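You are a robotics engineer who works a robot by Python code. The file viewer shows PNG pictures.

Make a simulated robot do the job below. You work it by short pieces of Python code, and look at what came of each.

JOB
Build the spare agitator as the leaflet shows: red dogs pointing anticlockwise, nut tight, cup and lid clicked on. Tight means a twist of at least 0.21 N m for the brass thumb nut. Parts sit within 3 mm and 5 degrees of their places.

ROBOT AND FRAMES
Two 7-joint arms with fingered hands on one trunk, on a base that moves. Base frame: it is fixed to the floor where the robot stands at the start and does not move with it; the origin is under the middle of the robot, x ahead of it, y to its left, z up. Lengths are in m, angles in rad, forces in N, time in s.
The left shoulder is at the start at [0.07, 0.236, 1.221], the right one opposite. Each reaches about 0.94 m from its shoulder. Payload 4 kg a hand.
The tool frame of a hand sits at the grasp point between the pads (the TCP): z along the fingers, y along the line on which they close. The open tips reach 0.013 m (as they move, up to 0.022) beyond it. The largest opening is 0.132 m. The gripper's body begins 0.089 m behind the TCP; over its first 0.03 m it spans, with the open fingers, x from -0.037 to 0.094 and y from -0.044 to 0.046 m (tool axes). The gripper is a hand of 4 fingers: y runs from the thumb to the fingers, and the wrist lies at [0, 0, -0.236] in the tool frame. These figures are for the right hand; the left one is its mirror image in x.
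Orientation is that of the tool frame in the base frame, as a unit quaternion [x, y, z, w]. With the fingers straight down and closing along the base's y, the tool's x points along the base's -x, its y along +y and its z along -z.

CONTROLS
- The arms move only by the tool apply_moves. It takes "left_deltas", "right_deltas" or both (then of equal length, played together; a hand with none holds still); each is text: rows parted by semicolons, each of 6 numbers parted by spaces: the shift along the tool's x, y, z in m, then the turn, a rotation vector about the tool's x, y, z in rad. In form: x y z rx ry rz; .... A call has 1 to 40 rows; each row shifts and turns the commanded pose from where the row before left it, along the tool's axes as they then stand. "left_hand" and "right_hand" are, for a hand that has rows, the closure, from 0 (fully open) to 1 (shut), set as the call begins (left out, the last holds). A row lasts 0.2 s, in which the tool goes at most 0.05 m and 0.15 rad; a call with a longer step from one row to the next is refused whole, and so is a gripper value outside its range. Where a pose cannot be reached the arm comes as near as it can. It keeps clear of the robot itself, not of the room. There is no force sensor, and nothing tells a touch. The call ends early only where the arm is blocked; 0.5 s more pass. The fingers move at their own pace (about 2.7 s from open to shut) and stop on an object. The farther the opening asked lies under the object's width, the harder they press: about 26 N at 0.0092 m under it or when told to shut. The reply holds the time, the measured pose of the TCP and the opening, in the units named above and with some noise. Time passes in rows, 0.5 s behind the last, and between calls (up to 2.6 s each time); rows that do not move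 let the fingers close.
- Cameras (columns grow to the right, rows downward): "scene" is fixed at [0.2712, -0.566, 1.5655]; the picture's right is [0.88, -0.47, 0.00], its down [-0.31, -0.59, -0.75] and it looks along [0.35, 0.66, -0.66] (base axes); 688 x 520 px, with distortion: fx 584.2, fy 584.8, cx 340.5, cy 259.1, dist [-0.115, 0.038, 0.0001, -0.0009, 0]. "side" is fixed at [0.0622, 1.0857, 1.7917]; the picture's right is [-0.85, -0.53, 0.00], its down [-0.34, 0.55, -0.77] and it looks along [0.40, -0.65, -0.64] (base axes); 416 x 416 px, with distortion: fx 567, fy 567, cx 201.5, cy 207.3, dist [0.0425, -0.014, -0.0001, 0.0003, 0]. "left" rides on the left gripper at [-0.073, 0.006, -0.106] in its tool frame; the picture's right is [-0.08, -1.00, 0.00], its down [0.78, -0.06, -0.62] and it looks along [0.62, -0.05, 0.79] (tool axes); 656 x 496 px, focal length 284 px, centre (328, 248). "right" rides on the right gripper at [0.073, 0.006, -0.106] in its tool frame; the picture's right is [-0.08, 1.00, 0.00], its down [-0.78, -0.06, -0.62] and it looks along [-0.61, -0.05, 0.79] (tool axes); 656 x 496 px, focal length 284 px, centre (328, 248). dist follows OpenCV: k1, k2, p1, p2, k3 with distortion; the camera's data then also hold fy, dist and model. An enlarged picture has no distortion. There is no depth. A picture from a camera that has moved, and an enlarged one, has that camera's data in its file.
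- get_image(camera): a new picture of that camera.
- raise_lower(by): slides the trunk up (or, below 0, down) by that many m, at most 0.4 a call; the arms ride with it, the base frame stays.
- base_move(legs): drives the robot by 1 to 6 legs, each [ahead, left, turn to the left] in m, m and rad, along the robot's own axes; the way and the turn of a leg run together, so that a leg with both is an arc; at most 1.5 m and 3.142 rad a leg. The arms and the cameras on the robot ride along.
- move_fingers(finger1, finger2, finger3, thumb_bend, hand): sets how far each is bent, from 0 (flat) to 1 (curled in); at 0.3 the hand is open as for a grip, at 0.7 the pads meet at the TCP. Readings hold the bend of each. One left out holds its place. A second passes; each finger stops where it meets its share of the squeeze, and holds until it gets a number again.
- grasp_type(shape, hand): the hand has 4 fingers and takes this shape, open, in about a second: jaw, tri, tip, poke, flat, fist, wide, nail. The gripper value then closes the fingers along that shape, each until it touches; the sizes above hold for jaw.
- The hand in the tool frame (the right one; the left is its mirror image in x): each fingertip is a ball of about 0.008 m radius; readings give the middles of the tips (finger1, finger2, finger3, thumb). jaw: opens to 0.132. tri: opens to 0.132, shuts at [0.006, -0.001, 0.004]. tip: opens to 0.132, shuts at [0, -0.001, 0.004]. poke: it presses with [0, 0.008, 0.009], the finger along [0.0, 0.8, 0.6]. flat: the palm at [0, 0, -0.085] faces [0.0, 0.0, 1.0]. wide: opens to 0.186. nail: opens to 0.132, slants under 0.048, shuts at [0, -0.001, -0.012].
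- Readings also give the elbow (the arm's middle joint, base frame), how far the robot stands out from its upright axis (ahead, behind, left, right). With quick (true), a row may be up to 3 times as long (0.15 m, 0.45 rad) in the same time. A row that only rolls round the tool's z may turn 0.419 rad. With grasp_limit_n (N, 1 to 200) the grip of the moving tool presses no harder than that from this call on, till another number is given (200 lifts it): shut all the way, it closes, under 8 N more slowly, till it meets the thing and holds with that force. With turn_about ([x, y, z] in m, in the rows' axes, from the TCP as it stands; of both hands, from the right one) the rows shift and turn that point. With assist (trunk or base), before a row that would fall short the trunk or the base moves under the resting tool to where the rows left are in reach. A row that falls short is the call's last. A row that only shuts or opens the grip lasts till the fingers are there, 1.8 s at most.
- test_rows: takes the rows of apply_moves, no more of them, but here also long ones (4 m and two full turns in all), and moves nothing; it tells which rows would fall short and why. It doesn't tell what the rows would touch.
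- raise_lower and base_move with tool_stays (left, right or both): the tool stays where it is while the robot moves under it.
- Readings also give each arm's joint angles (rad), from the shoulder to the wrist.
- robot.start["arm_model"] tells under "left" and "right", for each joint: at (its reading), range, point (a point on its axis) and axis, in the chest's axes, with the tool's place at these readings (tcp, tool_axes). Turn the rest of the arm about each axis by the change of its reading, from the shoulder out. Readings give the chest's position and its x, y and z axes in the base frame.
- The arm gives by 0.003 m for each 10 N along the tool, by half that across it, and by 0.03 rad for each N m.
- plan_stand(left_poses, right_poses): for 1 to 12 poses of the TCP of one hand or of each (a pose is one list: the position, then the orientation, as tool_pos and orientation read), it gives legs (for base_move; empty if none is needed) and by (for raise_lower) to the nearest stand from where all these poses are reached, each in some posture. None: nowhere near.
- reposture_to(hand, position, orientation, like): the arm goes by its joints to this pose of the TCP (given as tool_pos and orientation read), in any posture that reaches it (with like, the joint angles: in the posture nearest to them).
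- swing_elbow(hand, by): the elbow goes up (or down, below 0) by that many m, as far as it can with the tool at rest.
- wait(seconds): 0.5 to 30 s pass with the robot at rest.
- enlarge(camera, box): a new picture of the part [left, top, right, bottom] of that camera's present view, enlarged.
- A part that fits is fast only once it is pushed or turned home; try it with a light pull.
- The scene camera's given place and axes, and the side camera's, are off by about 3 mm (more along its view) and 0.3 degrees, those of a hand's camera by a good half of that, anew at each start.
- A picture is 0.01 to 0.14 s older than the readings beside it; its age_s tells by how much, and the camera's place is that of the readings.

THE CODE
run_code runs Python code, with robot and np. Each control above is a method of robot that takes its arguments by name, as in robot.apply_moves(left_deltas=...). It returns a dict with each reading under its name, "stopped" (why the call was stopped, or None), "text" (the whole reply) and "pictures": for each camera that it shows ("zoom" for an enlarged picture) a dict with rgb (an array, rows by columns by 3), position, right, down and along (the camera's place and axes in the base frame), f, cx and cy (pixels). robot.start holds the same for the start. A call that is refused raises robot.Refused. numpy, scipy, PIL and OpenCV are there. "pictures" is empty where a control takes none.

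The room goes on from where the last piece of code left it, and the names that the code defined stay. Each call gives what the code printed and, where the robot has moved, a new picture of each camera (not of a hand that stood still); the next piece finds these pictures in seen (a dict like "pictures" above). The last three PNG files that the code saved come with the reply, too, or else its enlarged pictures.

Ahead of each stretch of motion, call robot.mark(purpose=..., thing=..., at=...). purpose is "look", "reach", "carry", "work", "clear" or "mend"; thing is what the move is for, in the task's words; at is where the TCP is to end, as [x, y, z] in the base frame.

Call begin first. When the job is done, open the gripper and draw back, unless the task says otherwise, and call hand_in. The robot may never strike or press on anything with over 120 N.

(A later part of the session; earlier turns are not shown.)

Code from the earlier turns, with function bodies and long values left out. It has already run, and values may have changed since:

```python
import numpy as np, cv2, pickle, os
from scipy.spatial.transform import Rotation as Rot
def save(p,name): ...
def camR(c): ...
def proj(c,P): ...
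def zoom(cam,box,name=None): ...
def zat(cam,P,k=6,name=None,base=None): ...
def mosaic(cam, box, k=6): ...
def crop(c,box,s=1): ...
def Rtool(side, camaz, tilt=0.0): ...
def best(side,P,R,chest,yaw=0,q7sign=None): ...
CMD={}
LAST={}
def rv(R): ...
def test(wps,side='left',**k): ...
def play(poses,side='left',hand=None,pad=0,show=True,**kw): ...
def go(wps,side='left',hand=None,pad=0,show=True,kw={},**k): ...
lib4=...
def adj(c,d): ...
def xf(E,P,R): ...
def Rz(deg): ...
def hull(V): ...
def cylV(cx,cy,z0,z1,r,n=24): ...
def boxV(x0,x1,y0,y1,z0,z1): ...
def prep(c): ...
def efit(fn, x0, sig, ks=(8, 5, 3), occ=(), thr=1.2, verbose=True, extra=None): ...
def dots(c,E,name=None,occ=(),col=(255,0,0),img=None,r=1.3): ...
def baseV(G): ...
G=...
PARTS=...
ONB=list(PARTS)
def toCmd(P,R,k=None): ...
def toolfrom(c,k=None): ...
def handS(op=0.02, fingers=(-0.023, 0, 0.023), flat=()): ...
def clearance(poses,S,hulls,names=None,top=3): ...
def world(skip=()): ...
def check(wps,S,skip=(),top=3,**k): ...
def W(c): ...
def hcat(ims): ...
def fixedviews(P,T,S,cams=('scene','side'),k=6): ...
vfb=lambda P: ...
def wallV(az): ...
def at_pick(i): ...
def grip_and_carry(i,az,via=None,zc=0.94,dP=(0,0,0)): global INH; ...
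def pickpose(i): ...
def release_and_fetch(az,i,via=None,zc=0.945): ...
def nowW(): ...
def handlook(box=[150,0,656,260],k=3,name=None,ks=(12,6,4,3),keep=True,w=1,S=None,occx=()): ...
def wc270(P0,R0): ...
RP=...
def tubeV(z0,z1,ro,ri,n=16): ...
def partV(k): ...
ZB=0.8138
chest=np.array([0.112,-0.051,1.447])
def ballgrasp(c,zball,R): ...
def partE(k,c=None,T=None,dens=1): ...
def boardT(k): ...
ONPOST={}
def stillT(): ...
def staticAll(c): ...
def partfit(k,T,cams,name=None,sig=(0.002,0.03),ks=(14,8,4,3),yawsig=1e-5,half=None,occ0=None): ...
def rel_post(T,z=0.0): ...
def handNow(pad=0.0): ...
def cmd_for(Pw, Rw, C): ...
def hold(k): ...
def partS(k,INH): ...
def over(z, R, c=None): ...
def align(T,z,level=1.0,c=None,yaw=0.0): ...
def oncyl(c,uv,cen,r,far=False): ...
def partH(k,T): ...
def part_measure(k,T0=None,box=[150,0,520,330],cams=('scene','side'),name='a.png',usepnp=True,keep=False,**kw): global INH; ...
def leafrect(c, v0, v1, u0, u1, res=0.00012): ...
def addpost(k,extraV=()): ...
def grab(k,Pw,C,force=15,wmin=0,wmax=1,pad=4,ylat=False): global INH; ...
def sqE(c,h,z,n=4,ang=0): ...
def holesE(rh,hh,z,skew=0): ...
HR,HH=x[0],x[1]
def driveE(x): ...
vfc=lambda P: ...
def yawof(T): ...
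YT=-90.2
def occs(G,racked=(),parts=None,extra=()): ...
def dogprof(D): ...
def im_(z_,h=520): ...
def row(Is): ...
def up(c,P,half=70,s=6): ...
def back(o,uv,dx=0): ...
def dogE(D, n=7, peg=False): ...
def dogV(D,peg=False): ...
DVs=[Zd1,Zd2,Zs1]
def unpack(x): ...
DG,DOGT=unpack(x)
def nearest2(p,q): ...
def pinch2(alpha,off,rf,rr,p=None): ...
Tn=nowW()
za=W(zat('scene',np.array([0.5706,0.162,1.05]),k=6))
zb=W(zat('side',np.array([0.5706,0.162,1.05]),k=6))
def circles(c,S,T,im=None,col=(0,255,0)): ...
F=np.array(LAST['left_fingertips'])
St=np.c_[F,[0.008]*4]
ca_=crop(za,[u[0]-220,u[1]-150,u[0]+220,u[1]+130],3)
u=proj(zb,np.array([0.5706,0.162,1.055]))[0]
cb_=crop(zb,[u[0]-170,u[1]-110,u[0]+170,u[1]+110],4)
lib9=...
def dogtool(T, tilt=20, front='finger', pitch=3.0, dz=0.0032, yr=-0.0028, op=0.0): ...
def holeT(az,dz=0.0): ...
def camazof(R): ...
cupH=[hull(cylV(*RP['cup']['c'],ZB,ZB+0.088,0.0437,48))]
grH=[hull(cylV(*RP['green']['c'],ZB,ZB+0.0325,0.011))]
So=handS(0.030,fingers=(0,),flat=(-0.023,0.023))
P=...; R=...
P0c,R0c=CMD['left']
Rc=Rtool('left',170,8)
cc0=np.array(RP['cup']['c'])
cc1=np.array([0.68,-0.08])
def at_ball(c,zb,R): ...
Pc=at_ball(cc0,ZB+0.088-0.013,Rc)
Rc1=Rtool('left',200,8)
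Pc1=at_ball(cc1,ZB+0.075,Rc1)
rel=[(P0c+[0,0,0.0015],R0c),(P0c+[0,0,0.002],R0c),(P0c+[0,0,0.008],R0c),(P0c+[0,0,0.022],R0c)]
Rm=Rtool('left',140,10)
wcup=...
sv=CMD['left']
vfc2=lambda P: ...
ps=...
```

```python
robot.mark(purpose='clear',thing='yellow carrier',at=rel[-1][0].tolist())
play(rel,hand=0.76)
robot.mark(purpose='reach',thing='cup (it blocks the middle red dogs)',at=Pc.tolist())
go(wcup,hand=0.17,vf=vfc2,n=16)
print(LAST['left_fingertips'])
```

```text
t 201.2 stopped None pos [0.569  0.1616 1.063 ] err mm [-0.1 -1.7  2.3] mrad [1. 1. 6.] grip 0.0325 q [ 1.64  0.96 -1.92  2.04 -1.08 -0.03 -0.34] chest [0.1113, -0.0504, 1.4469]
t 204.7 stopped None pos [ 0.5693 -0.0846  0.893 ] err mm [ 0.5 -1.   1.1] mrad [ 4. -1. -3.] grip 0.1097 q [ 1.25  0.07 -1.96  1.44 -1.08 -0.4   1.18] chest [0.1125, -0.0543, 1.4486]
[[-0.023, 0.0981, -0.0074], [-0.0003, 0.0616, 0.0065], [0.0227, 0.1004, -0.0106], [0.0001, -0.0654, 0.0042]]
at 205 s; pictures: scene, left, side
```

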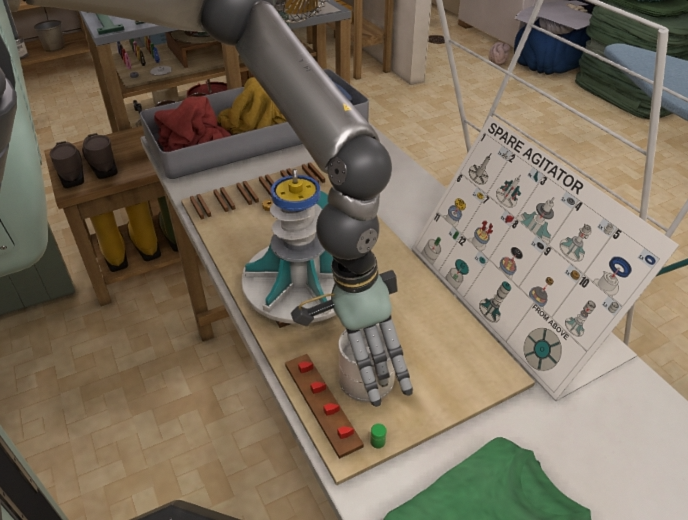

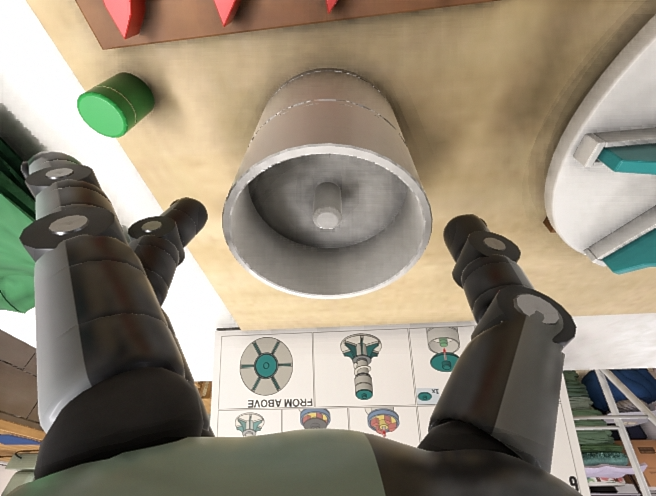

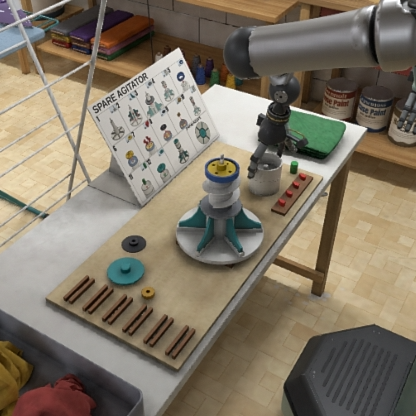

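```python
print(ONPOST.keys())
Vp=fixedviews(np.array([0.5706,0.1619,1.03]),nowW(),handNow())
print(YT if 'YT' in globals() else None)
T0y=(np.array([0.5706,0.1619,1.020]),Rz(-90.3))
oc0=[h for k,T in stillT().items() if k!='yellow' for h in (partH(k,T) if k not in('blue',) else [])]+[hull(v) for v in baseV(G)]
try:
    YT=partfit('yellow',T0y,Vp,'a.png',yawsig=0.03,ks=(6,4,3,2),occ0=oc0); rel_post(YT)
except Exception as e: print(e)
C=handlook(box=[130,0,540,330],S=handNow(),name='b.png')
```

```text
dict_keys(['grey', 'auger', 'blue', 'yellow'])
-90.2
edge fit: [(169, 0.42), (178, 0.42)]
axis at its foot rel post mm [-0.04  0.27] z 1.0201 lean deg (x,y) [-0.04 -0.02] yaw -93.1 sd [0.07 0.09 0.07 3.53 3.49 5.81]
edge fit: [(275, 0.35)]
pnp corr [0.974  1.6332 0.175 ] [0.8518 0.9311 1.2728] sd [0.09 0.11 0.08 0.76 0.59 0.77]
tool in W [ 0.5696 -0.0824  0.8937] off cmd mm [1.3 1.1 1. ] mrad [ 3.9  0.6 -0.6]
at 205 s; pictures: a.png, b.png
```

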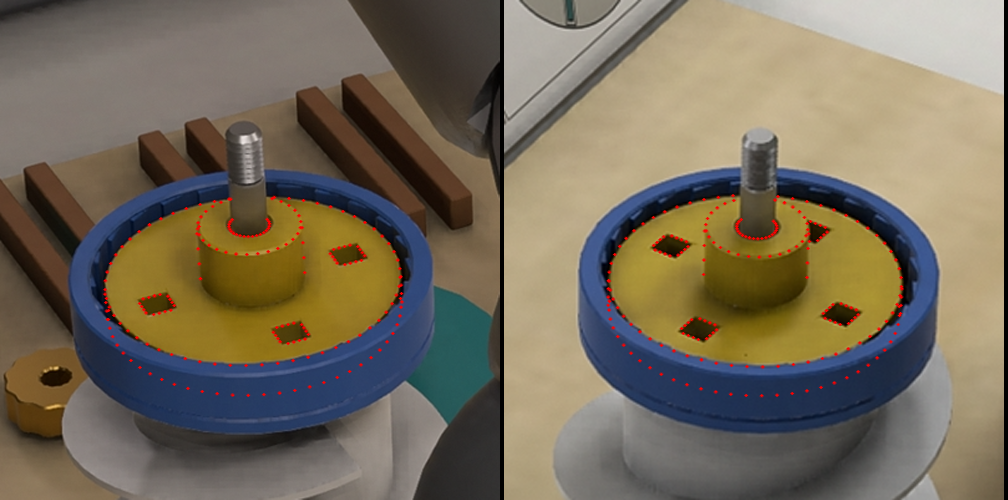

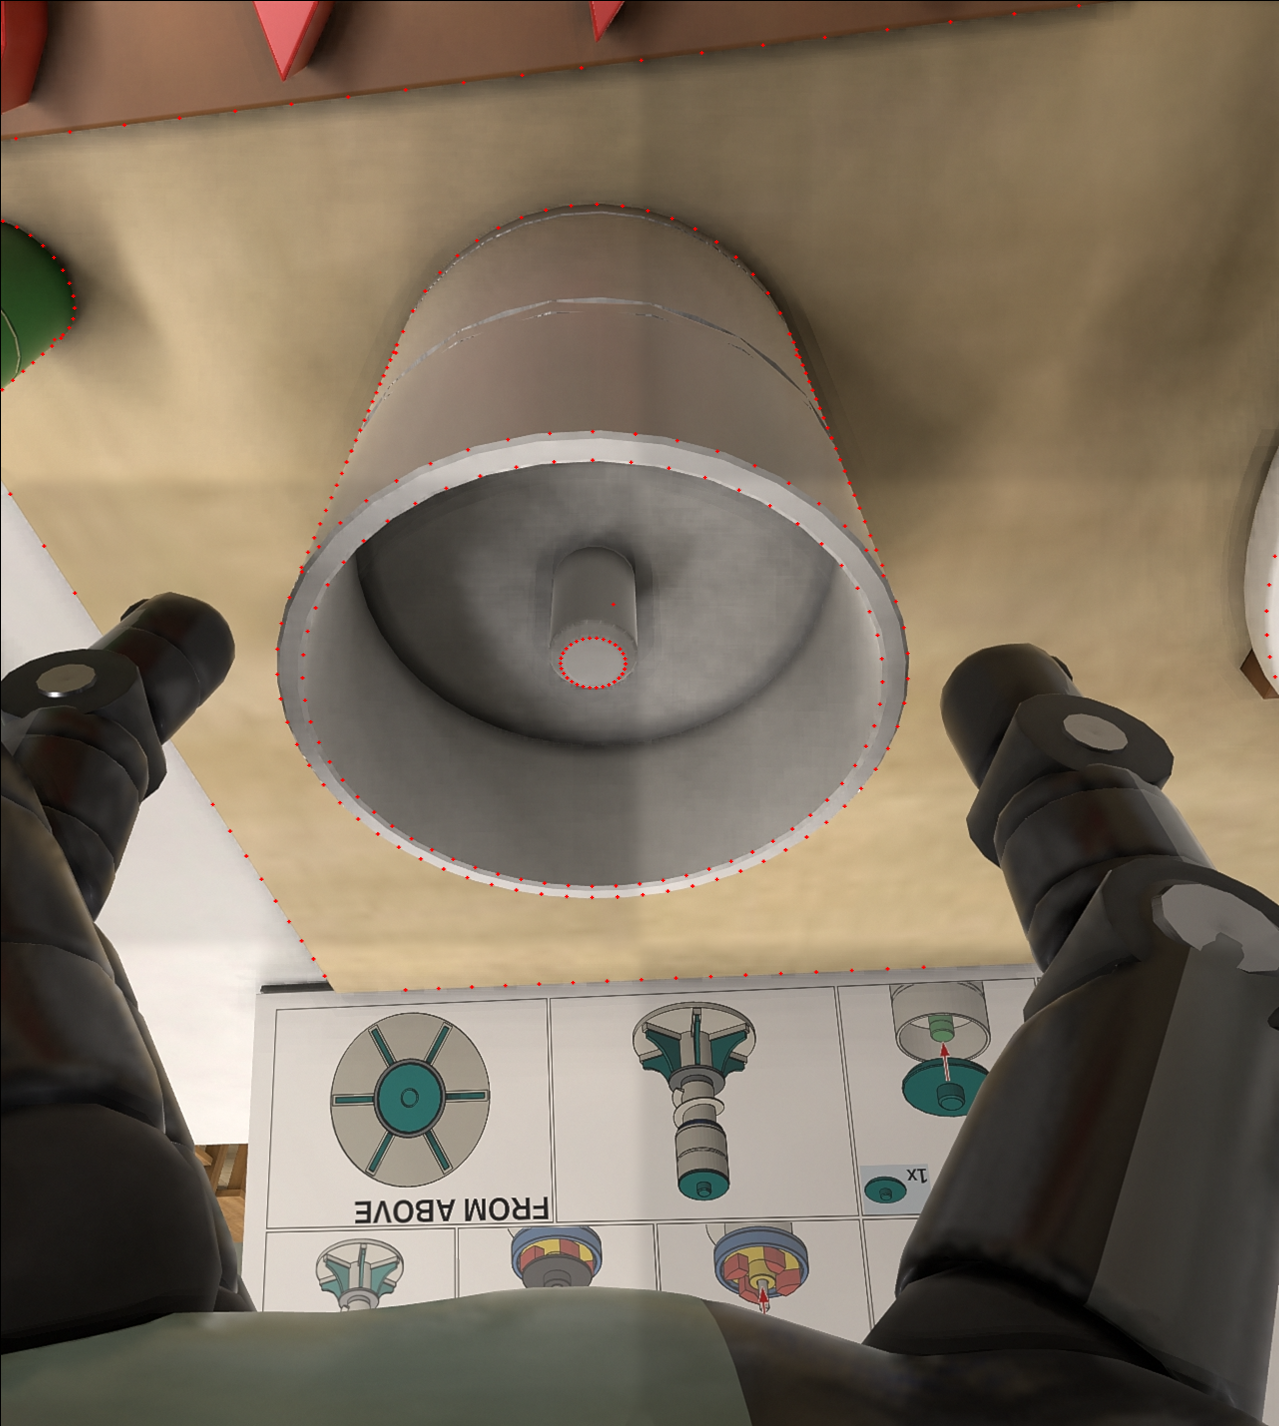

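```python
ONPOST['yellow']=(np.array([0.5706,0.1621,1.020]),Rz(-93.1)); print(G['ga'])
Pt,Rt=toolfrom(C); d=Pc-Pt; d[2]=0
P,R=CMD['left']
play([(P+d,R)],hand=1.0,pad=3,grasp_limit_n=10)
print(LAST['left_fingertips'])
assert 0.075<LAST['left_grip_width']<0.092
P,R=CMD['left']
Q=Rz(30); Pe=np.r_[cc1+(Q@(P-np.r_[cc0,0]))[:2],P[2]]; Re=Q@R
robot.mark(purpose='carry',thing='cup (set aside, out of the way of the red dogs)',at=Pe.tolist())
go([(P+[0,0,0.014],R,0.012),(Pe+[0,0,0.014],Re,0.012),(Pe-[0,0,0.0003],Re)],v=0.025,n=9)
Vc=fixedviews(np.r_[cc1,ZB+0.04],nowW(),handNow())
ONB.remove('cup'); Tc=partfit('cup',(np.r_[cc1,ZB],np.eye(3)),Vc,'a.png'); print(Tc[0],np.degrees(Tc[1][:2,2]))
```

```text
-0.15199596332699938
t 206.0 stopped None pos [ 0.568  -0.0865  0.8927] err mm [ 0.5 -1.8  0.8] mrad [ 2. -0. -3.] grip 0.0915 q [ 1.25  0.07 -1.96  1.44 -1.08 -0.4   1.19] chest [0.1124, -0.0542, 1.4486]
[[-0.023, 0.0981, -0.0074], [0.0007, 0.0511, 0.006], [0.0229, 0.0993, -0.0093], [0.0001, -0.056, 0.0045]]
t 208.3 stopped None pos [ 0.6798 -0.0851  0.8941] err mm [-0.1 -2.3  2.5] mrad [ 3.  5. -3.] grip 0.0796 q [ 1.21 -0.1  -1.84  0.86 -1.13 -0.26  1.32] chest [0.1128, -0.0547, 1.4486]
edge fit: [(118, 0.33), (123, 0.24)]
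[ 0.6792 -0.0809  0.8137] [0.0046 0.0421]
at 208 s; pictures: scene, left, side, a.png
```

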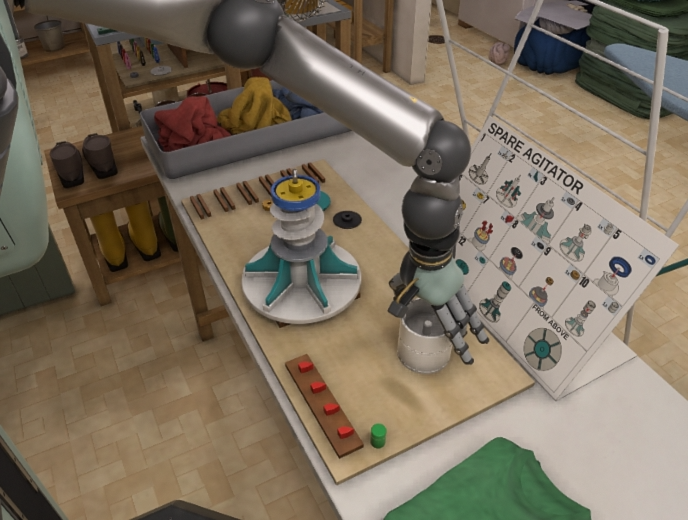

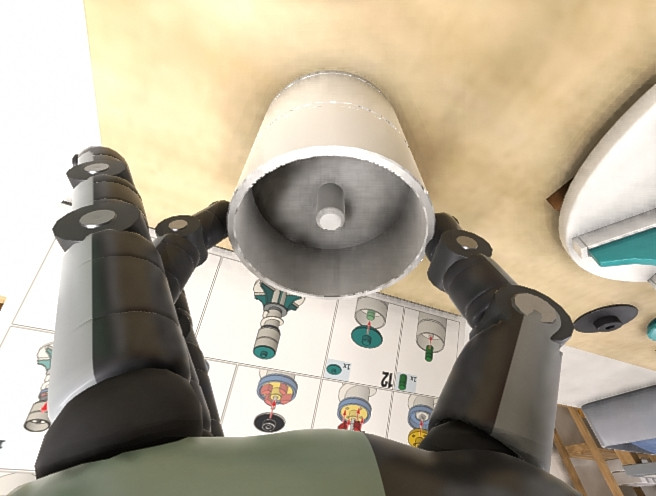

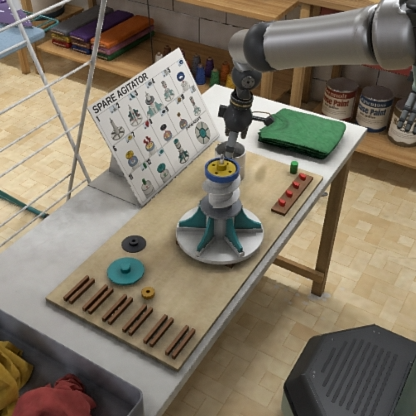

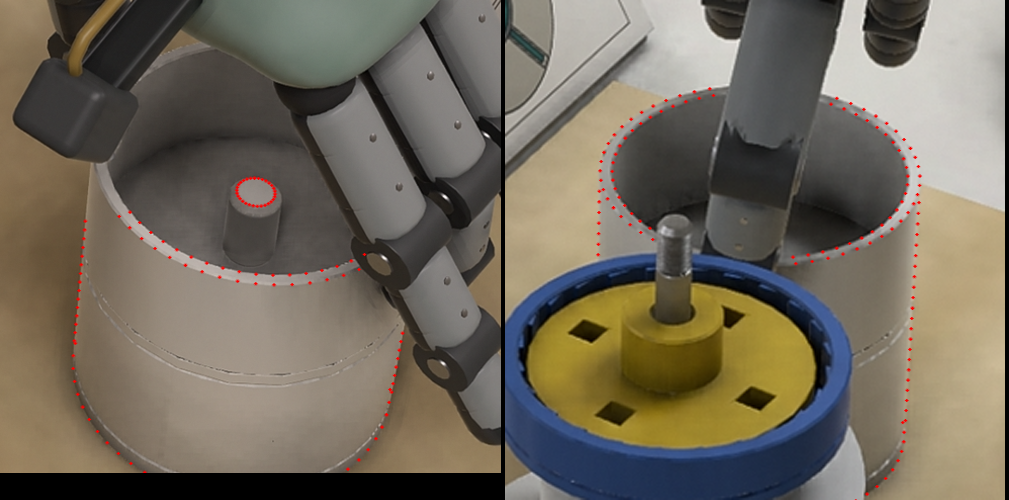

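```python
RP['cup']['c']=(0.6792,-0.0809); PARTS['cup']=(0.6792,-0.0809,0.813,0.902,0.0437); ONB.append('cup')
DOGS={i:DOGT[i] for i in range(4)}
_staticAll0=staticAll; _occs0=occs; _world0=world
def staticAll(c): return np.vstack([_staticAll0(c)]+[xf(dogE(DG),*t) for t in DOGS.values()])
def occs(G,racked=(),parts=None,extra=()): return _occs0(G,racked,parts,extra)+[hull(xf(dogV(DG)[0],*t)) for t in DOGS.values()]
def world(skip=()):
    H,N=_world0(skip)
    for i,t in DOGS.items():
        if f'dog{i}' not in skip: H.append(hull(xf(dogV(DG)[0],*t))); N.append(f'dog{i}')
    if 'rack' not in skip: H.append(hull(boxV(G['kx0'],G['kx1'],G['ky0'],G['ky1'],0.81,0.8231))); N.append('rack')
    return H,N
def holeT(az,dz=0.0):
    Y=ONPOST['yellow']; a=az+yawof(Y)+90; return np.r_[Y[0][:2]+HR*np.array([np.cos(np.radians(a)),np.sin(np.radians(a))]),1.028+dz],Rz(a+90)
chs=np.array(LAST['chest position'])
for az in (0,90,180,270):
    for front in ('finger','thumb'):
        print(az,front,[ (tl,round(float(best('left',*dogtool(holeT(az),tl,front),chs)[1]),2)) for tl in (-10,0,10,20,30)])
P,R=CMD['left']
Pd,Rd=dogtool(DOGT[0],18); 
rel=[(P,R),(P+[0,0,0.001],R),(P+[0,0,0.012],R),(P+[0,0,0.035],R)]
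sv=CMD['left']; CMD['left']=rel[-1]
wd=[toCmd(np.array([0.62,-0.065,0.975]),Rtool('left',222,10))+(0.05,),toCmd(Pd+[0.0,0,0.075],Rd)+(0.04,),toCmd(Pd+[0,0,0.002],Rd)]
vfd=lambda P: 0.04 if P[2]>0.875 else 0.014
for op in (0.105,0.03): ps=check(wd,handS(op,fingers=(0,),flat=(-0.023,0.023)),top=4,vf=vfd)
print(len(ps)); CMD['left']=sv
r=test(rel[-1:]+wd)
Ph,Rh=dogtool(holeT(180,0.012),18)
r=test(rel[-1:]+wd+[toCmd(Pd+[0,0,0.2],Rd),toCmd(Ph+[0,0,0.05],Ph is None or Rh),toCmd(Ph,Rh)])
```

```text
0 finger [(-10, 0.33), (0, 0.34), (10, 0.28), (20, 0.25), (30, 0.12)]
0 thumb [(-10, 0.35), (0, 0.38), (10, 0.41), (20, 0.39), (30, 0.31)]
90 finger [(-10, 0.23), (0, 0.34), (10, 0.42), (20, 0.46), (30, 0.51)]
90 thumb [(-10, 0.41), (0, 0.38), (10, 0.25), (20, 0.1), (30, -1.0)]
180 finger [(-10, 0.3), (0, 0.35), (10, 0.32), (20, 0.22), (30, 0.16)]
180 thumb [(-10, 0.32), (0, 0.29), (10, 0.33), (20, 0.27), (30, 0.17)]
270 finger [(-10, 0.4), (0, 0.3), (10, 0.15), (20, 0.05), (30, -1.0)]
270 thumb [(-10, 0.27), (0, 0.33), (10, 0.4), (20, 0.45), (30, 0.57)]
clear
   (9.7, 'table', 'row', 35, [0.0, -0.062, 0.004, 0.01])
   (14.2, 'dog0', 'row', 35, [0.0, 0.06, -0.018, 0.01])
   (16.5, 'cup', 'row', 0, [0.0, -0.062, 0.004, 0.01])
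   (26.0, 'rack', 'row', 35, [0.0, -0.061, -0.024, 0.012])
clear
   (-1.0, 'dog0', 'row', 34, [0.0, 0.022, 0.005, 0.008])
   (1.5, 'rack', 'row', 35, [0.0, -0.024, 0.004, 0.01])
   (11.6, 'table', 'row', 35, [0.0, -0.024, 0.004, 0.01])
   (16.4, 'cup', 'row', 0, [0.0, -0.024, 0.004, 0.01])
14
13 rows; every row is in reach
left fingertips at the last pose, as now bent (base frame): [[0.575, -0.064, 0.836], [0.538, -0.036, 0.837], [0.578, -0.02, 0.85], [0.44, -0.024, 0.833]]
29 rows; left hand would fall short: row 14, 15, 16 (row 14: joint 6 at its end (1 is at the shoulder); short by 0.04 m and 0.0 rad; another posture of the arm reaches the last pose; with assist the robot looks for a place from which the rows are in reach)
left fingertips at the last pose, as now bent (base frame): [[0.505, 0.074, 1.052], [0.535, 0.109, 1.052], [0.549, 0.068, 1.065], [0.552, 0.206, 1.049]]
at 208 s; pictures: scene, side
```

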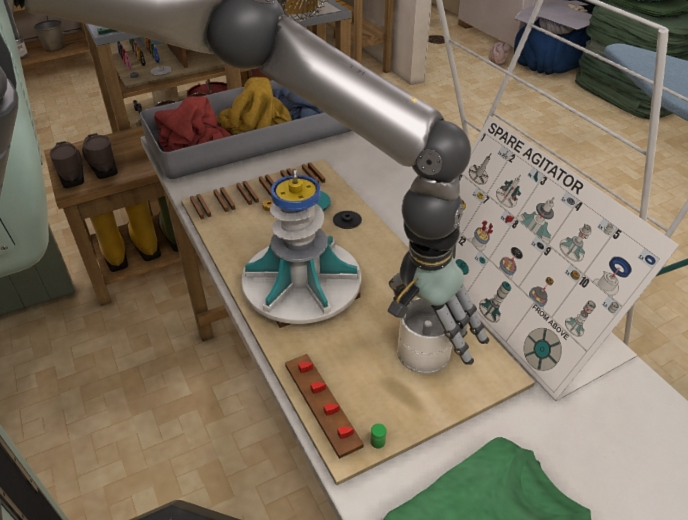

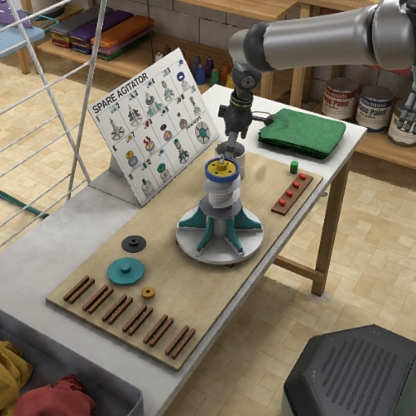

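```python
Pd,Rd=dogtool(DOGT[0],12)
wd=[toCmd(np.array([0.62,-0.065,0.975]),Rtool('left',222,8))+(0.05,),toCmd(Pd+[0.0,0,0.075],Rd)+(0.04,),toCmd(Pd+[0,0,0.002],Rd)]
Ph,Rh=dogtool(holeT(180,0.012),12)
wc=[toCmd(Pd+[0,0,0.05],Rd)+(0.03,),toCmd(np.array([0.52,0.03,1.0]),Rtool('left',215,5))+(0.06,),toCmd(Ph+[-0.01,-0.03,0.04],Rh)+(0.03,),toCmd(Ph,Rh)]
r=test(rel[-1:]+wd+wc)
```

```text
26 rows; every row is in reach
left fingertips at the last pose, as now bent (base frame): [[0.505, 0.074, 1.054], [0.535, 0.109, 1.052], [0.55, 0.068, 1.063], [0.552, 0.207, 1.048]]
at 208 s; pictures: scene, side
```

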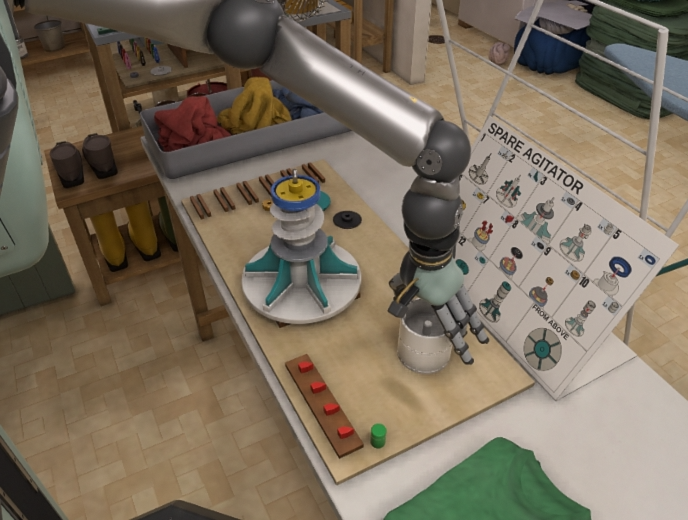

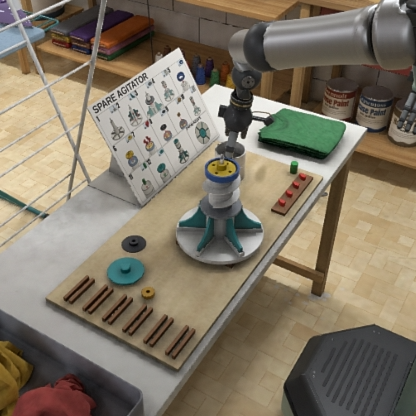

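```python
robot.mark(purpose='clear',thing='cup',at=rel[-1][0].tolist())
play(rel,hand=0.2,grasp_limit_n=200)
robot.mark(purpose='reach',thing='red dog',at=Pd.tolist())
go(wd,hand=0.76,vf=vfd)
print(LAST['left_fingertips'])
C=handlook(box=[130,0,540,330],S=handNow(),name='a.png')
Pt,Rt=toolfrom(C); print('want-have mm',(Pd-Pt)*1000,np.degrees(rv(Rd@Rt.T)))
```

```text
t 210.9 stopped None pos [ 0.6782 -0.0841  0.9266] err mm [-1.7 -1.3 -0. ] mrad [3. 1. 3.] grip 0.1059 q [ 1.27 -0.07 -1.82  0.97 -1.19 -0.26  1.4 ] chest [0.1128, -0.0547, 1.4488]
t 214.0 stopped None pos [ 0.4915 -0.0313  0.8386] err mm [ 0.2 -0.8  0. ] mrad [ 7.  4. -3.] grip 0.0321 q [ 1.07  0.01 -1.95  1.38 -1.31 -0.53  2.92] chest [0.1116, -0.053, 1.4479]
[[-0.0226, 0.1022, -0.0117], [0.0004, 0.0249, 0.005], [0.0231, 0.0999, -0.0098], [-0.0005, -0.0256, 0.0029]]
edge fit: [(336, 0.5)]
pnp corr [0.2001 1.7924 0.6008] [ 0.3807 -0.649   1.6535] sd [0.16 0.07 0.2  0.92 1.55 0.44]
tool in W [ 0.491  -0.029   0.8402] off cmd mm [0.2 1.2 0.6] mrad [ 5.1  2.5 -0.3]
want-have mm [-0.2332 -1.23   -2.6471] [-0.292  -0.1416  0.0155]
at 214 s; pictures: scene, left, side, a.png
```

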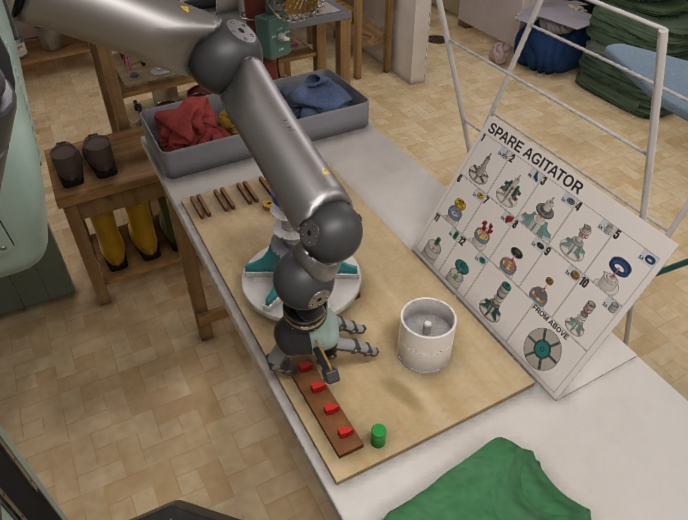

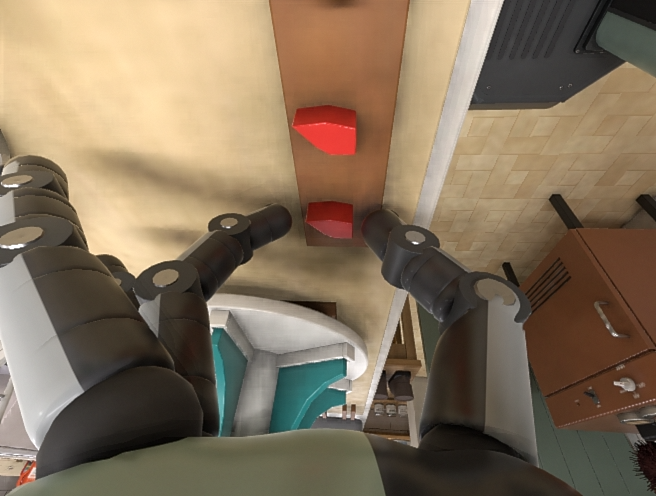

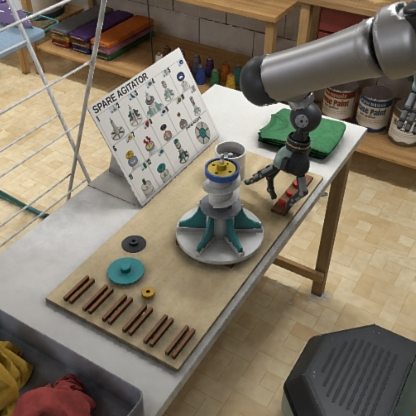

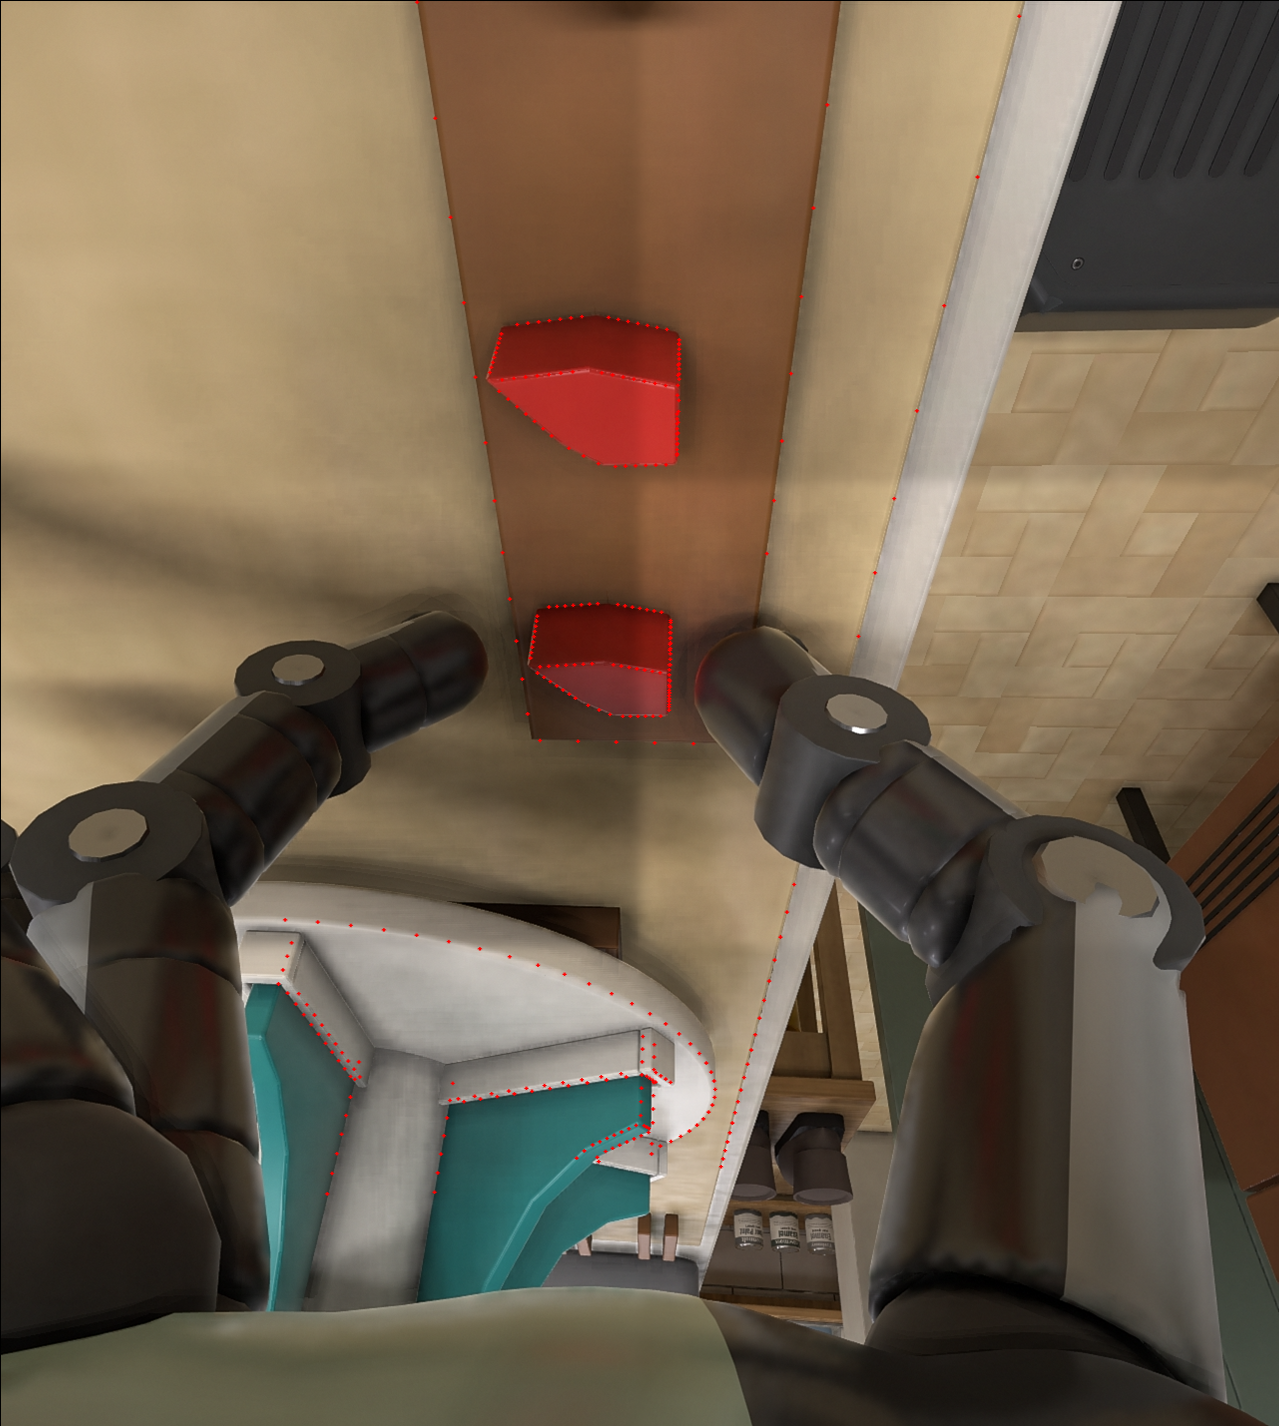

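```python
L6=mosaic('left',[245,85,405,260],k=6); prep(L6)
C6=dict(L6); C6.update({k:C[k] for k in ('position','right','down','along')})
print(L6['rgb'].shape,L6['f'],L6['cx'],L6['cy'], np.round(np.array(L6['along'])-np.array(C['along']),4))
p1=DG['p'].copy(); h1=DG['h']; T1=[(t[0].copy(),t[1].copy()) for t in DOGT]
def unpack2(x):
    p=p1.copy(); p[1:5]+=x[:8].reshape(4,2); p[0,1]-=x[8]; p[5,1]+=x[8]
    D=dict(DG,p=p,h=h1+x[9])
    T=[(T1[i][0]+np.r_[x[10+3*i:12+3*i],0],Rz(np.degrees(x[12+3*i]))@T1[i][1]) for i in range(4)]
    cs_=[adj(C6,x[22:28])]+[adj(c,np.r_[x[28+3*j:31+3*j],0,0,0]) for j,c in enumerate(DVs)]
    return D,T,cs_
x=np.zeros(37); sg=[0.0005]*10+[0.0003,0.0003,0.01]*4+[0.001]*3+[0.003]*3+[0.0003]*9
for ks in ((8,5),(3,3)):
    D,T,_=unpack2(x); oc=[hull(xf(dogV(D)[0],*t)) for t in T]
    def fn(x):
        D,T,cs_=unpack2(x); E=np.vstack([xf(dogE(D),*t) for t in T]); E0=np.vstack([xf(dogE(D,14),*t) for t in T[:2]]); return [(cs_[0],E0)]+[(c,E) for c in cs_[1:]]
    x=efit(fn,x,sg,ks,oc)
D,T,cs_=unpack2(x); print(D['p']*1000,D['h']); print([ (t[0].round(4).tolist(),round(yawof(t),2)) for t in T]); print(x[22:]*1000)
Pt6,Rt6=toolfrom(cs_[0]); Pd6,Rd6=dogtool(T[0],12); print('want-have',(Pd6-Pt6)*1000)
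F=np.array(LAST['left_fingertips']); St=np.array([[0,F[1,1],0.005,0.008],[0,F[3,1],0.003,0.0098]])
im=dots(cs_[0],np.vstack([xf(dogE(D),*t) for t in T[:2]]),None,oc,col=(0,255,0))
save(circles(cs_[0],St,(Pt6,Rt6),im),'a.png')
Vf=[W(zat(cam,np.array([0.49,-0.028,0.835]),k=6)) for cam in ('scene','side')]
ims=[]
for c in Vf:
    u=proj(c,np.array([0.49,-0.028,0.835]))[0]; cc=crop(c,[u[0]-150,u[1]-100,u[0]+150,u[1]+80],3); ims.append(circles(cc,St,(Pt6,Rt6),dots(cc,xf(dogE(D),*T[0]),None,oc,col=(0,255,0))))
save(hcat(ims),'b.png')
```

```text
(1359, 1249, 3) 1707.0 499.0 980.0 [-0.0019  0.0018  0.0019]
edge fit: [(328, 0.98), (249, 0.39), (249, 0.41), (340, 0.18)]
edge fit: [(311, 0.85), (248, 0.39), (249, 0.41), (338, 0.17)]
[[-5.     -4.7185]
 [ 5.0296 -6.9284]
 [16.4025 -5.8016]
 [ 8.558   2.0468]
 [ 3.6557  4.9829]
 [-5.      4.7185]] 0.01371944991075583
[([0.4846, -0.0245, 0.823], np.float64(-0.02)), ([0.4845, -0.0693, 0.823], np.float64(0.04)), ([0.4844, -0.1142, 0.823], np.float64(0.16)), ([0.4844, -0.1591, 0.823], np.float64(0.31))]
[ 0.0014 -0.0007 -0.0004 -0.0009 -0.0012 -0.0007 -0.     -0.     -0.     -0.      0.     -0.      0.      0.     -0.    ]
want-have [-0.2348 -1.2292 -2.6467]
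at 214 s; pictures: a.png, b.png
```

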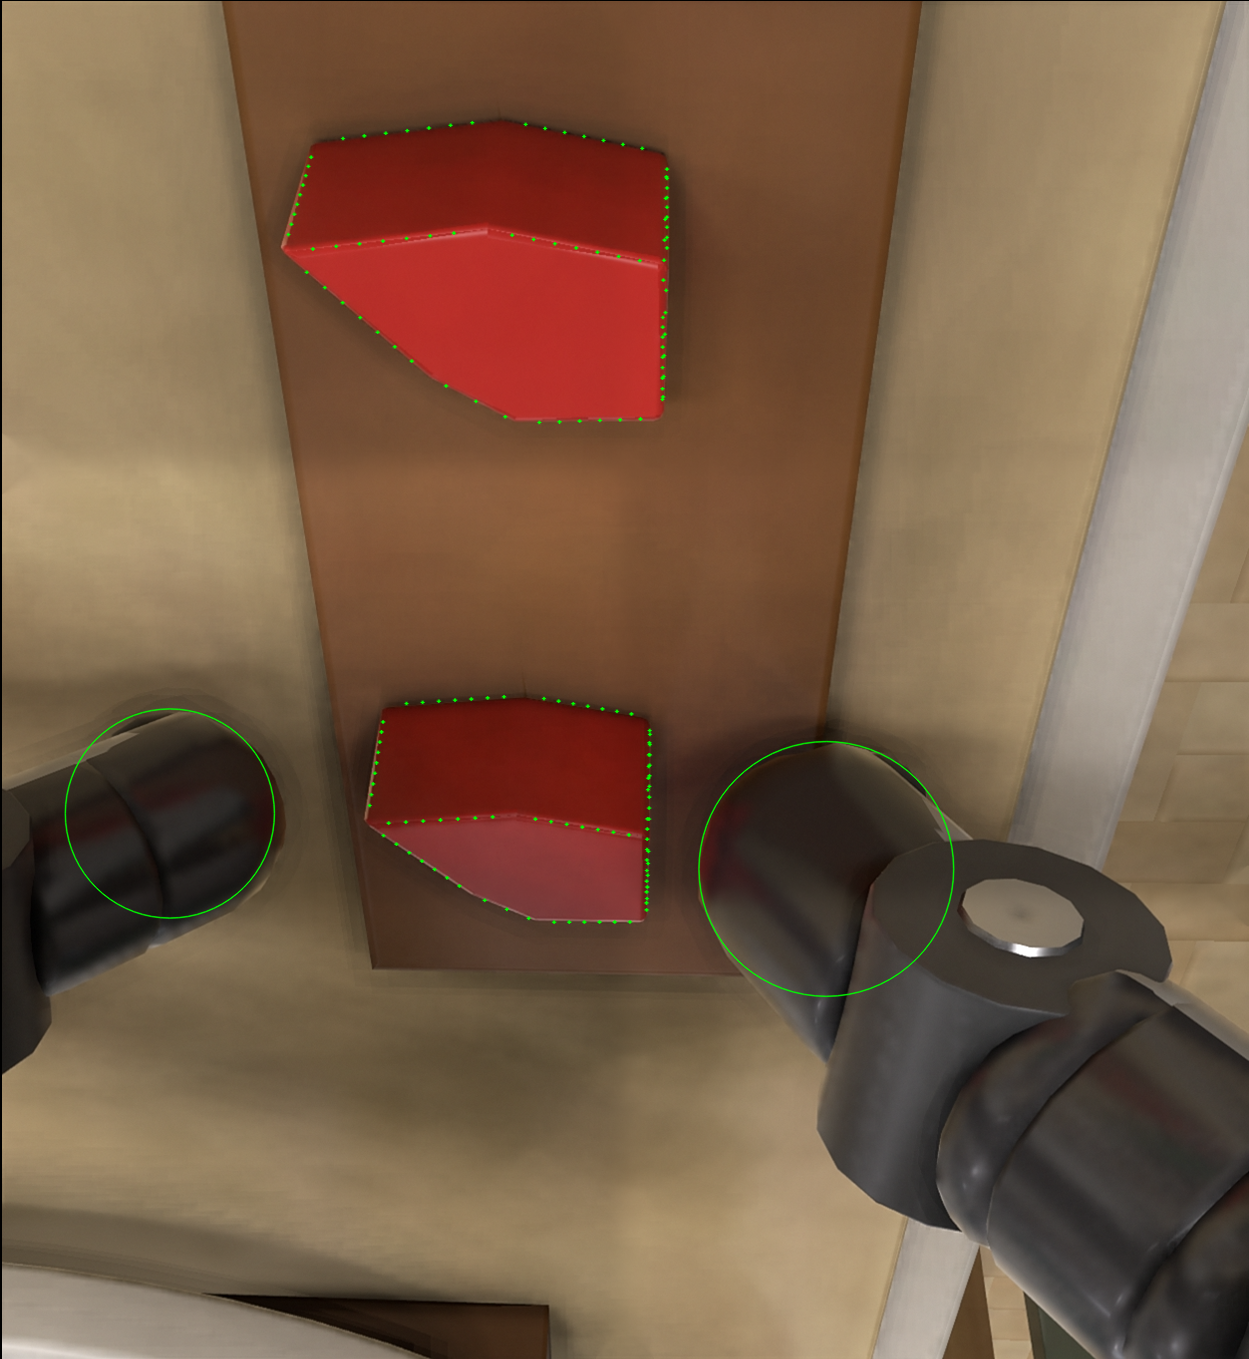

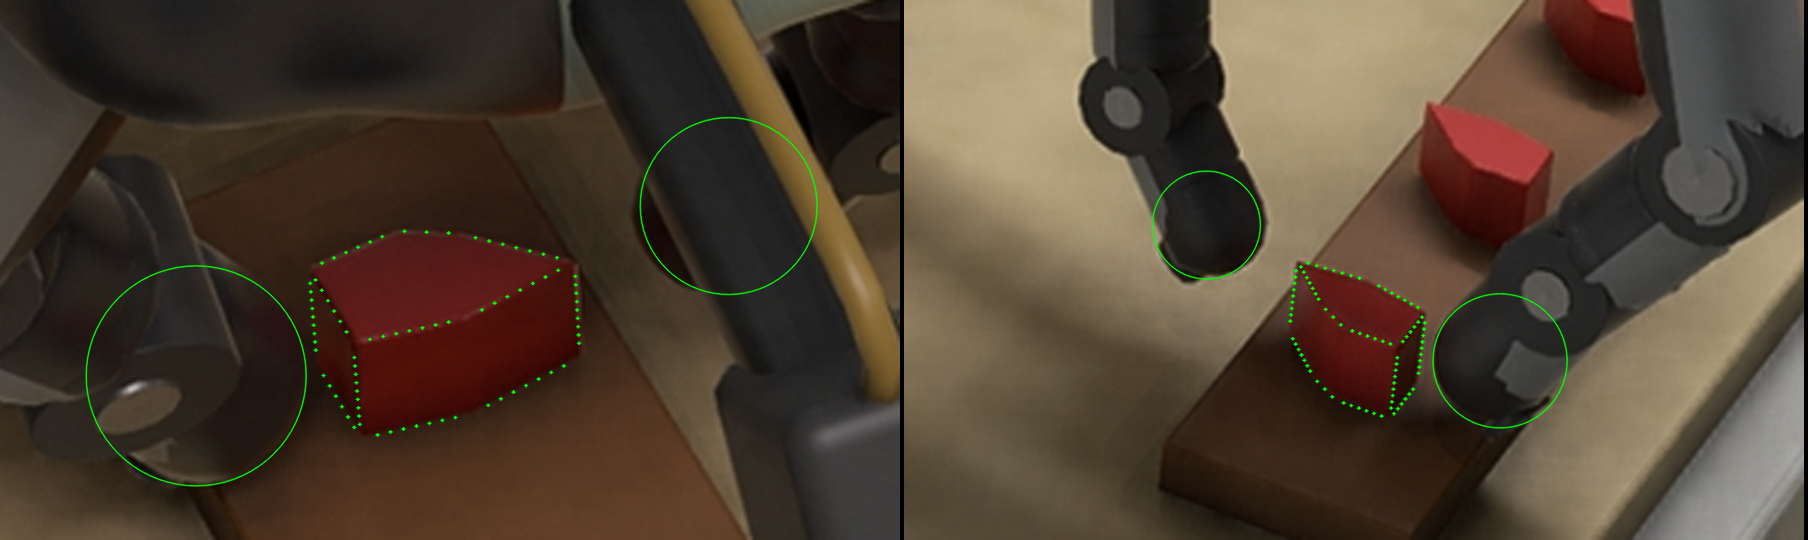

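```python
src=lib4[lib4.index('def efit'):lib4.index('def dots')].replace("method='lm' if len(x0)<30 else 'trf',max_nfev=15*(len(x0)+1) if len(x0)<30 else 12","method='lm',max_nfev=15*(len(x0)+1)")
exec(src)
x=np.zeros(37)
for ks in ((8,5),(3,3)):
    D,T,_=unpack2(x); oc=[hull(xf(dogV(D)[0],*t)) for t in T]
    x=efit(fn,x,sg,ks,oc)
D,T,cs_=unpack2(x); print(D['p']*1000,D['h']); print([ (t[0].round(4).tolist(),round(yawof(t),2)) for t in T]); print(x[22:]*1000)
DG=D; DOGT=T; DOGS={i:DOGT[i] for i in range(4)}
Pt6,Rt6=toolfrom(cs_[0]); Pd,Rd=dogtool(T[0],12); d=Pd-Pt6; print('want-have',d*1000)
assert np.abs(d).max()<0.004
P,R=CMD['left']
play([(P+d,R)],hand=1.0,pad=6,grasp_limit_n=8)
print(LAST['left_fingertips'])
Lz=zoom('left',[265,170,395,270],'a.png')
```

```text
edge fit: [(328, 0.99), (249, 0.39), (249, 0.41), (340, 0.18)]
edge fit: [(311, 0.85), (248, 0.39), (249, 0.41), (338, 0.17)]
[[-5.     -4.7183]
 [ 5.0297 -6.9281]
 [16.4026 -5.8015]
 [ 8.558   2.0468]
 [ 3.6555  4.9825]
 [-5.      4.7183]] 0.01371938651414502
[([0.4846, -0.0245, 0.823], np.float64(-0.02)), ([0.4845, -0.0693, 0.823], np.float64(0.04)), ([0.4844, -0.1142, 0.823], np.float64(0.16)), ([0.4844, -0.1591, 0.823], np.float64(0.31))]
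[ 0.0002 -0.0001 -0.0001 -0.0008 -0.0017 -0.0017 -0.0001 -0.0003 -0.0005 -0.0004  0.0001 -0.0001  0.0003  0.0005 -0.0004]
want-have [-0.2333 -1.2295 -2.6472]
t 215.9 stopped None pos [ 0.4885 -0.0329  0.8367] err mm [-2.6 -1.1  0.8] mrad [ 5.  6. -3.] grip 0.0212 q [ 1.06  0.01 -1.95  1.37 -1.31 -0.53  2.92] chest [0.1109, -0.0535, 1.4479]
[[-0.0231, 0.0869, -0.0003], [0.0011, 0.0146, 0.0041], [0.0231, 0.0898, -0.0007], [0.0, -0.0232, 0.0046]]
at 216 s; pictures: scene, left, side, a.png
```

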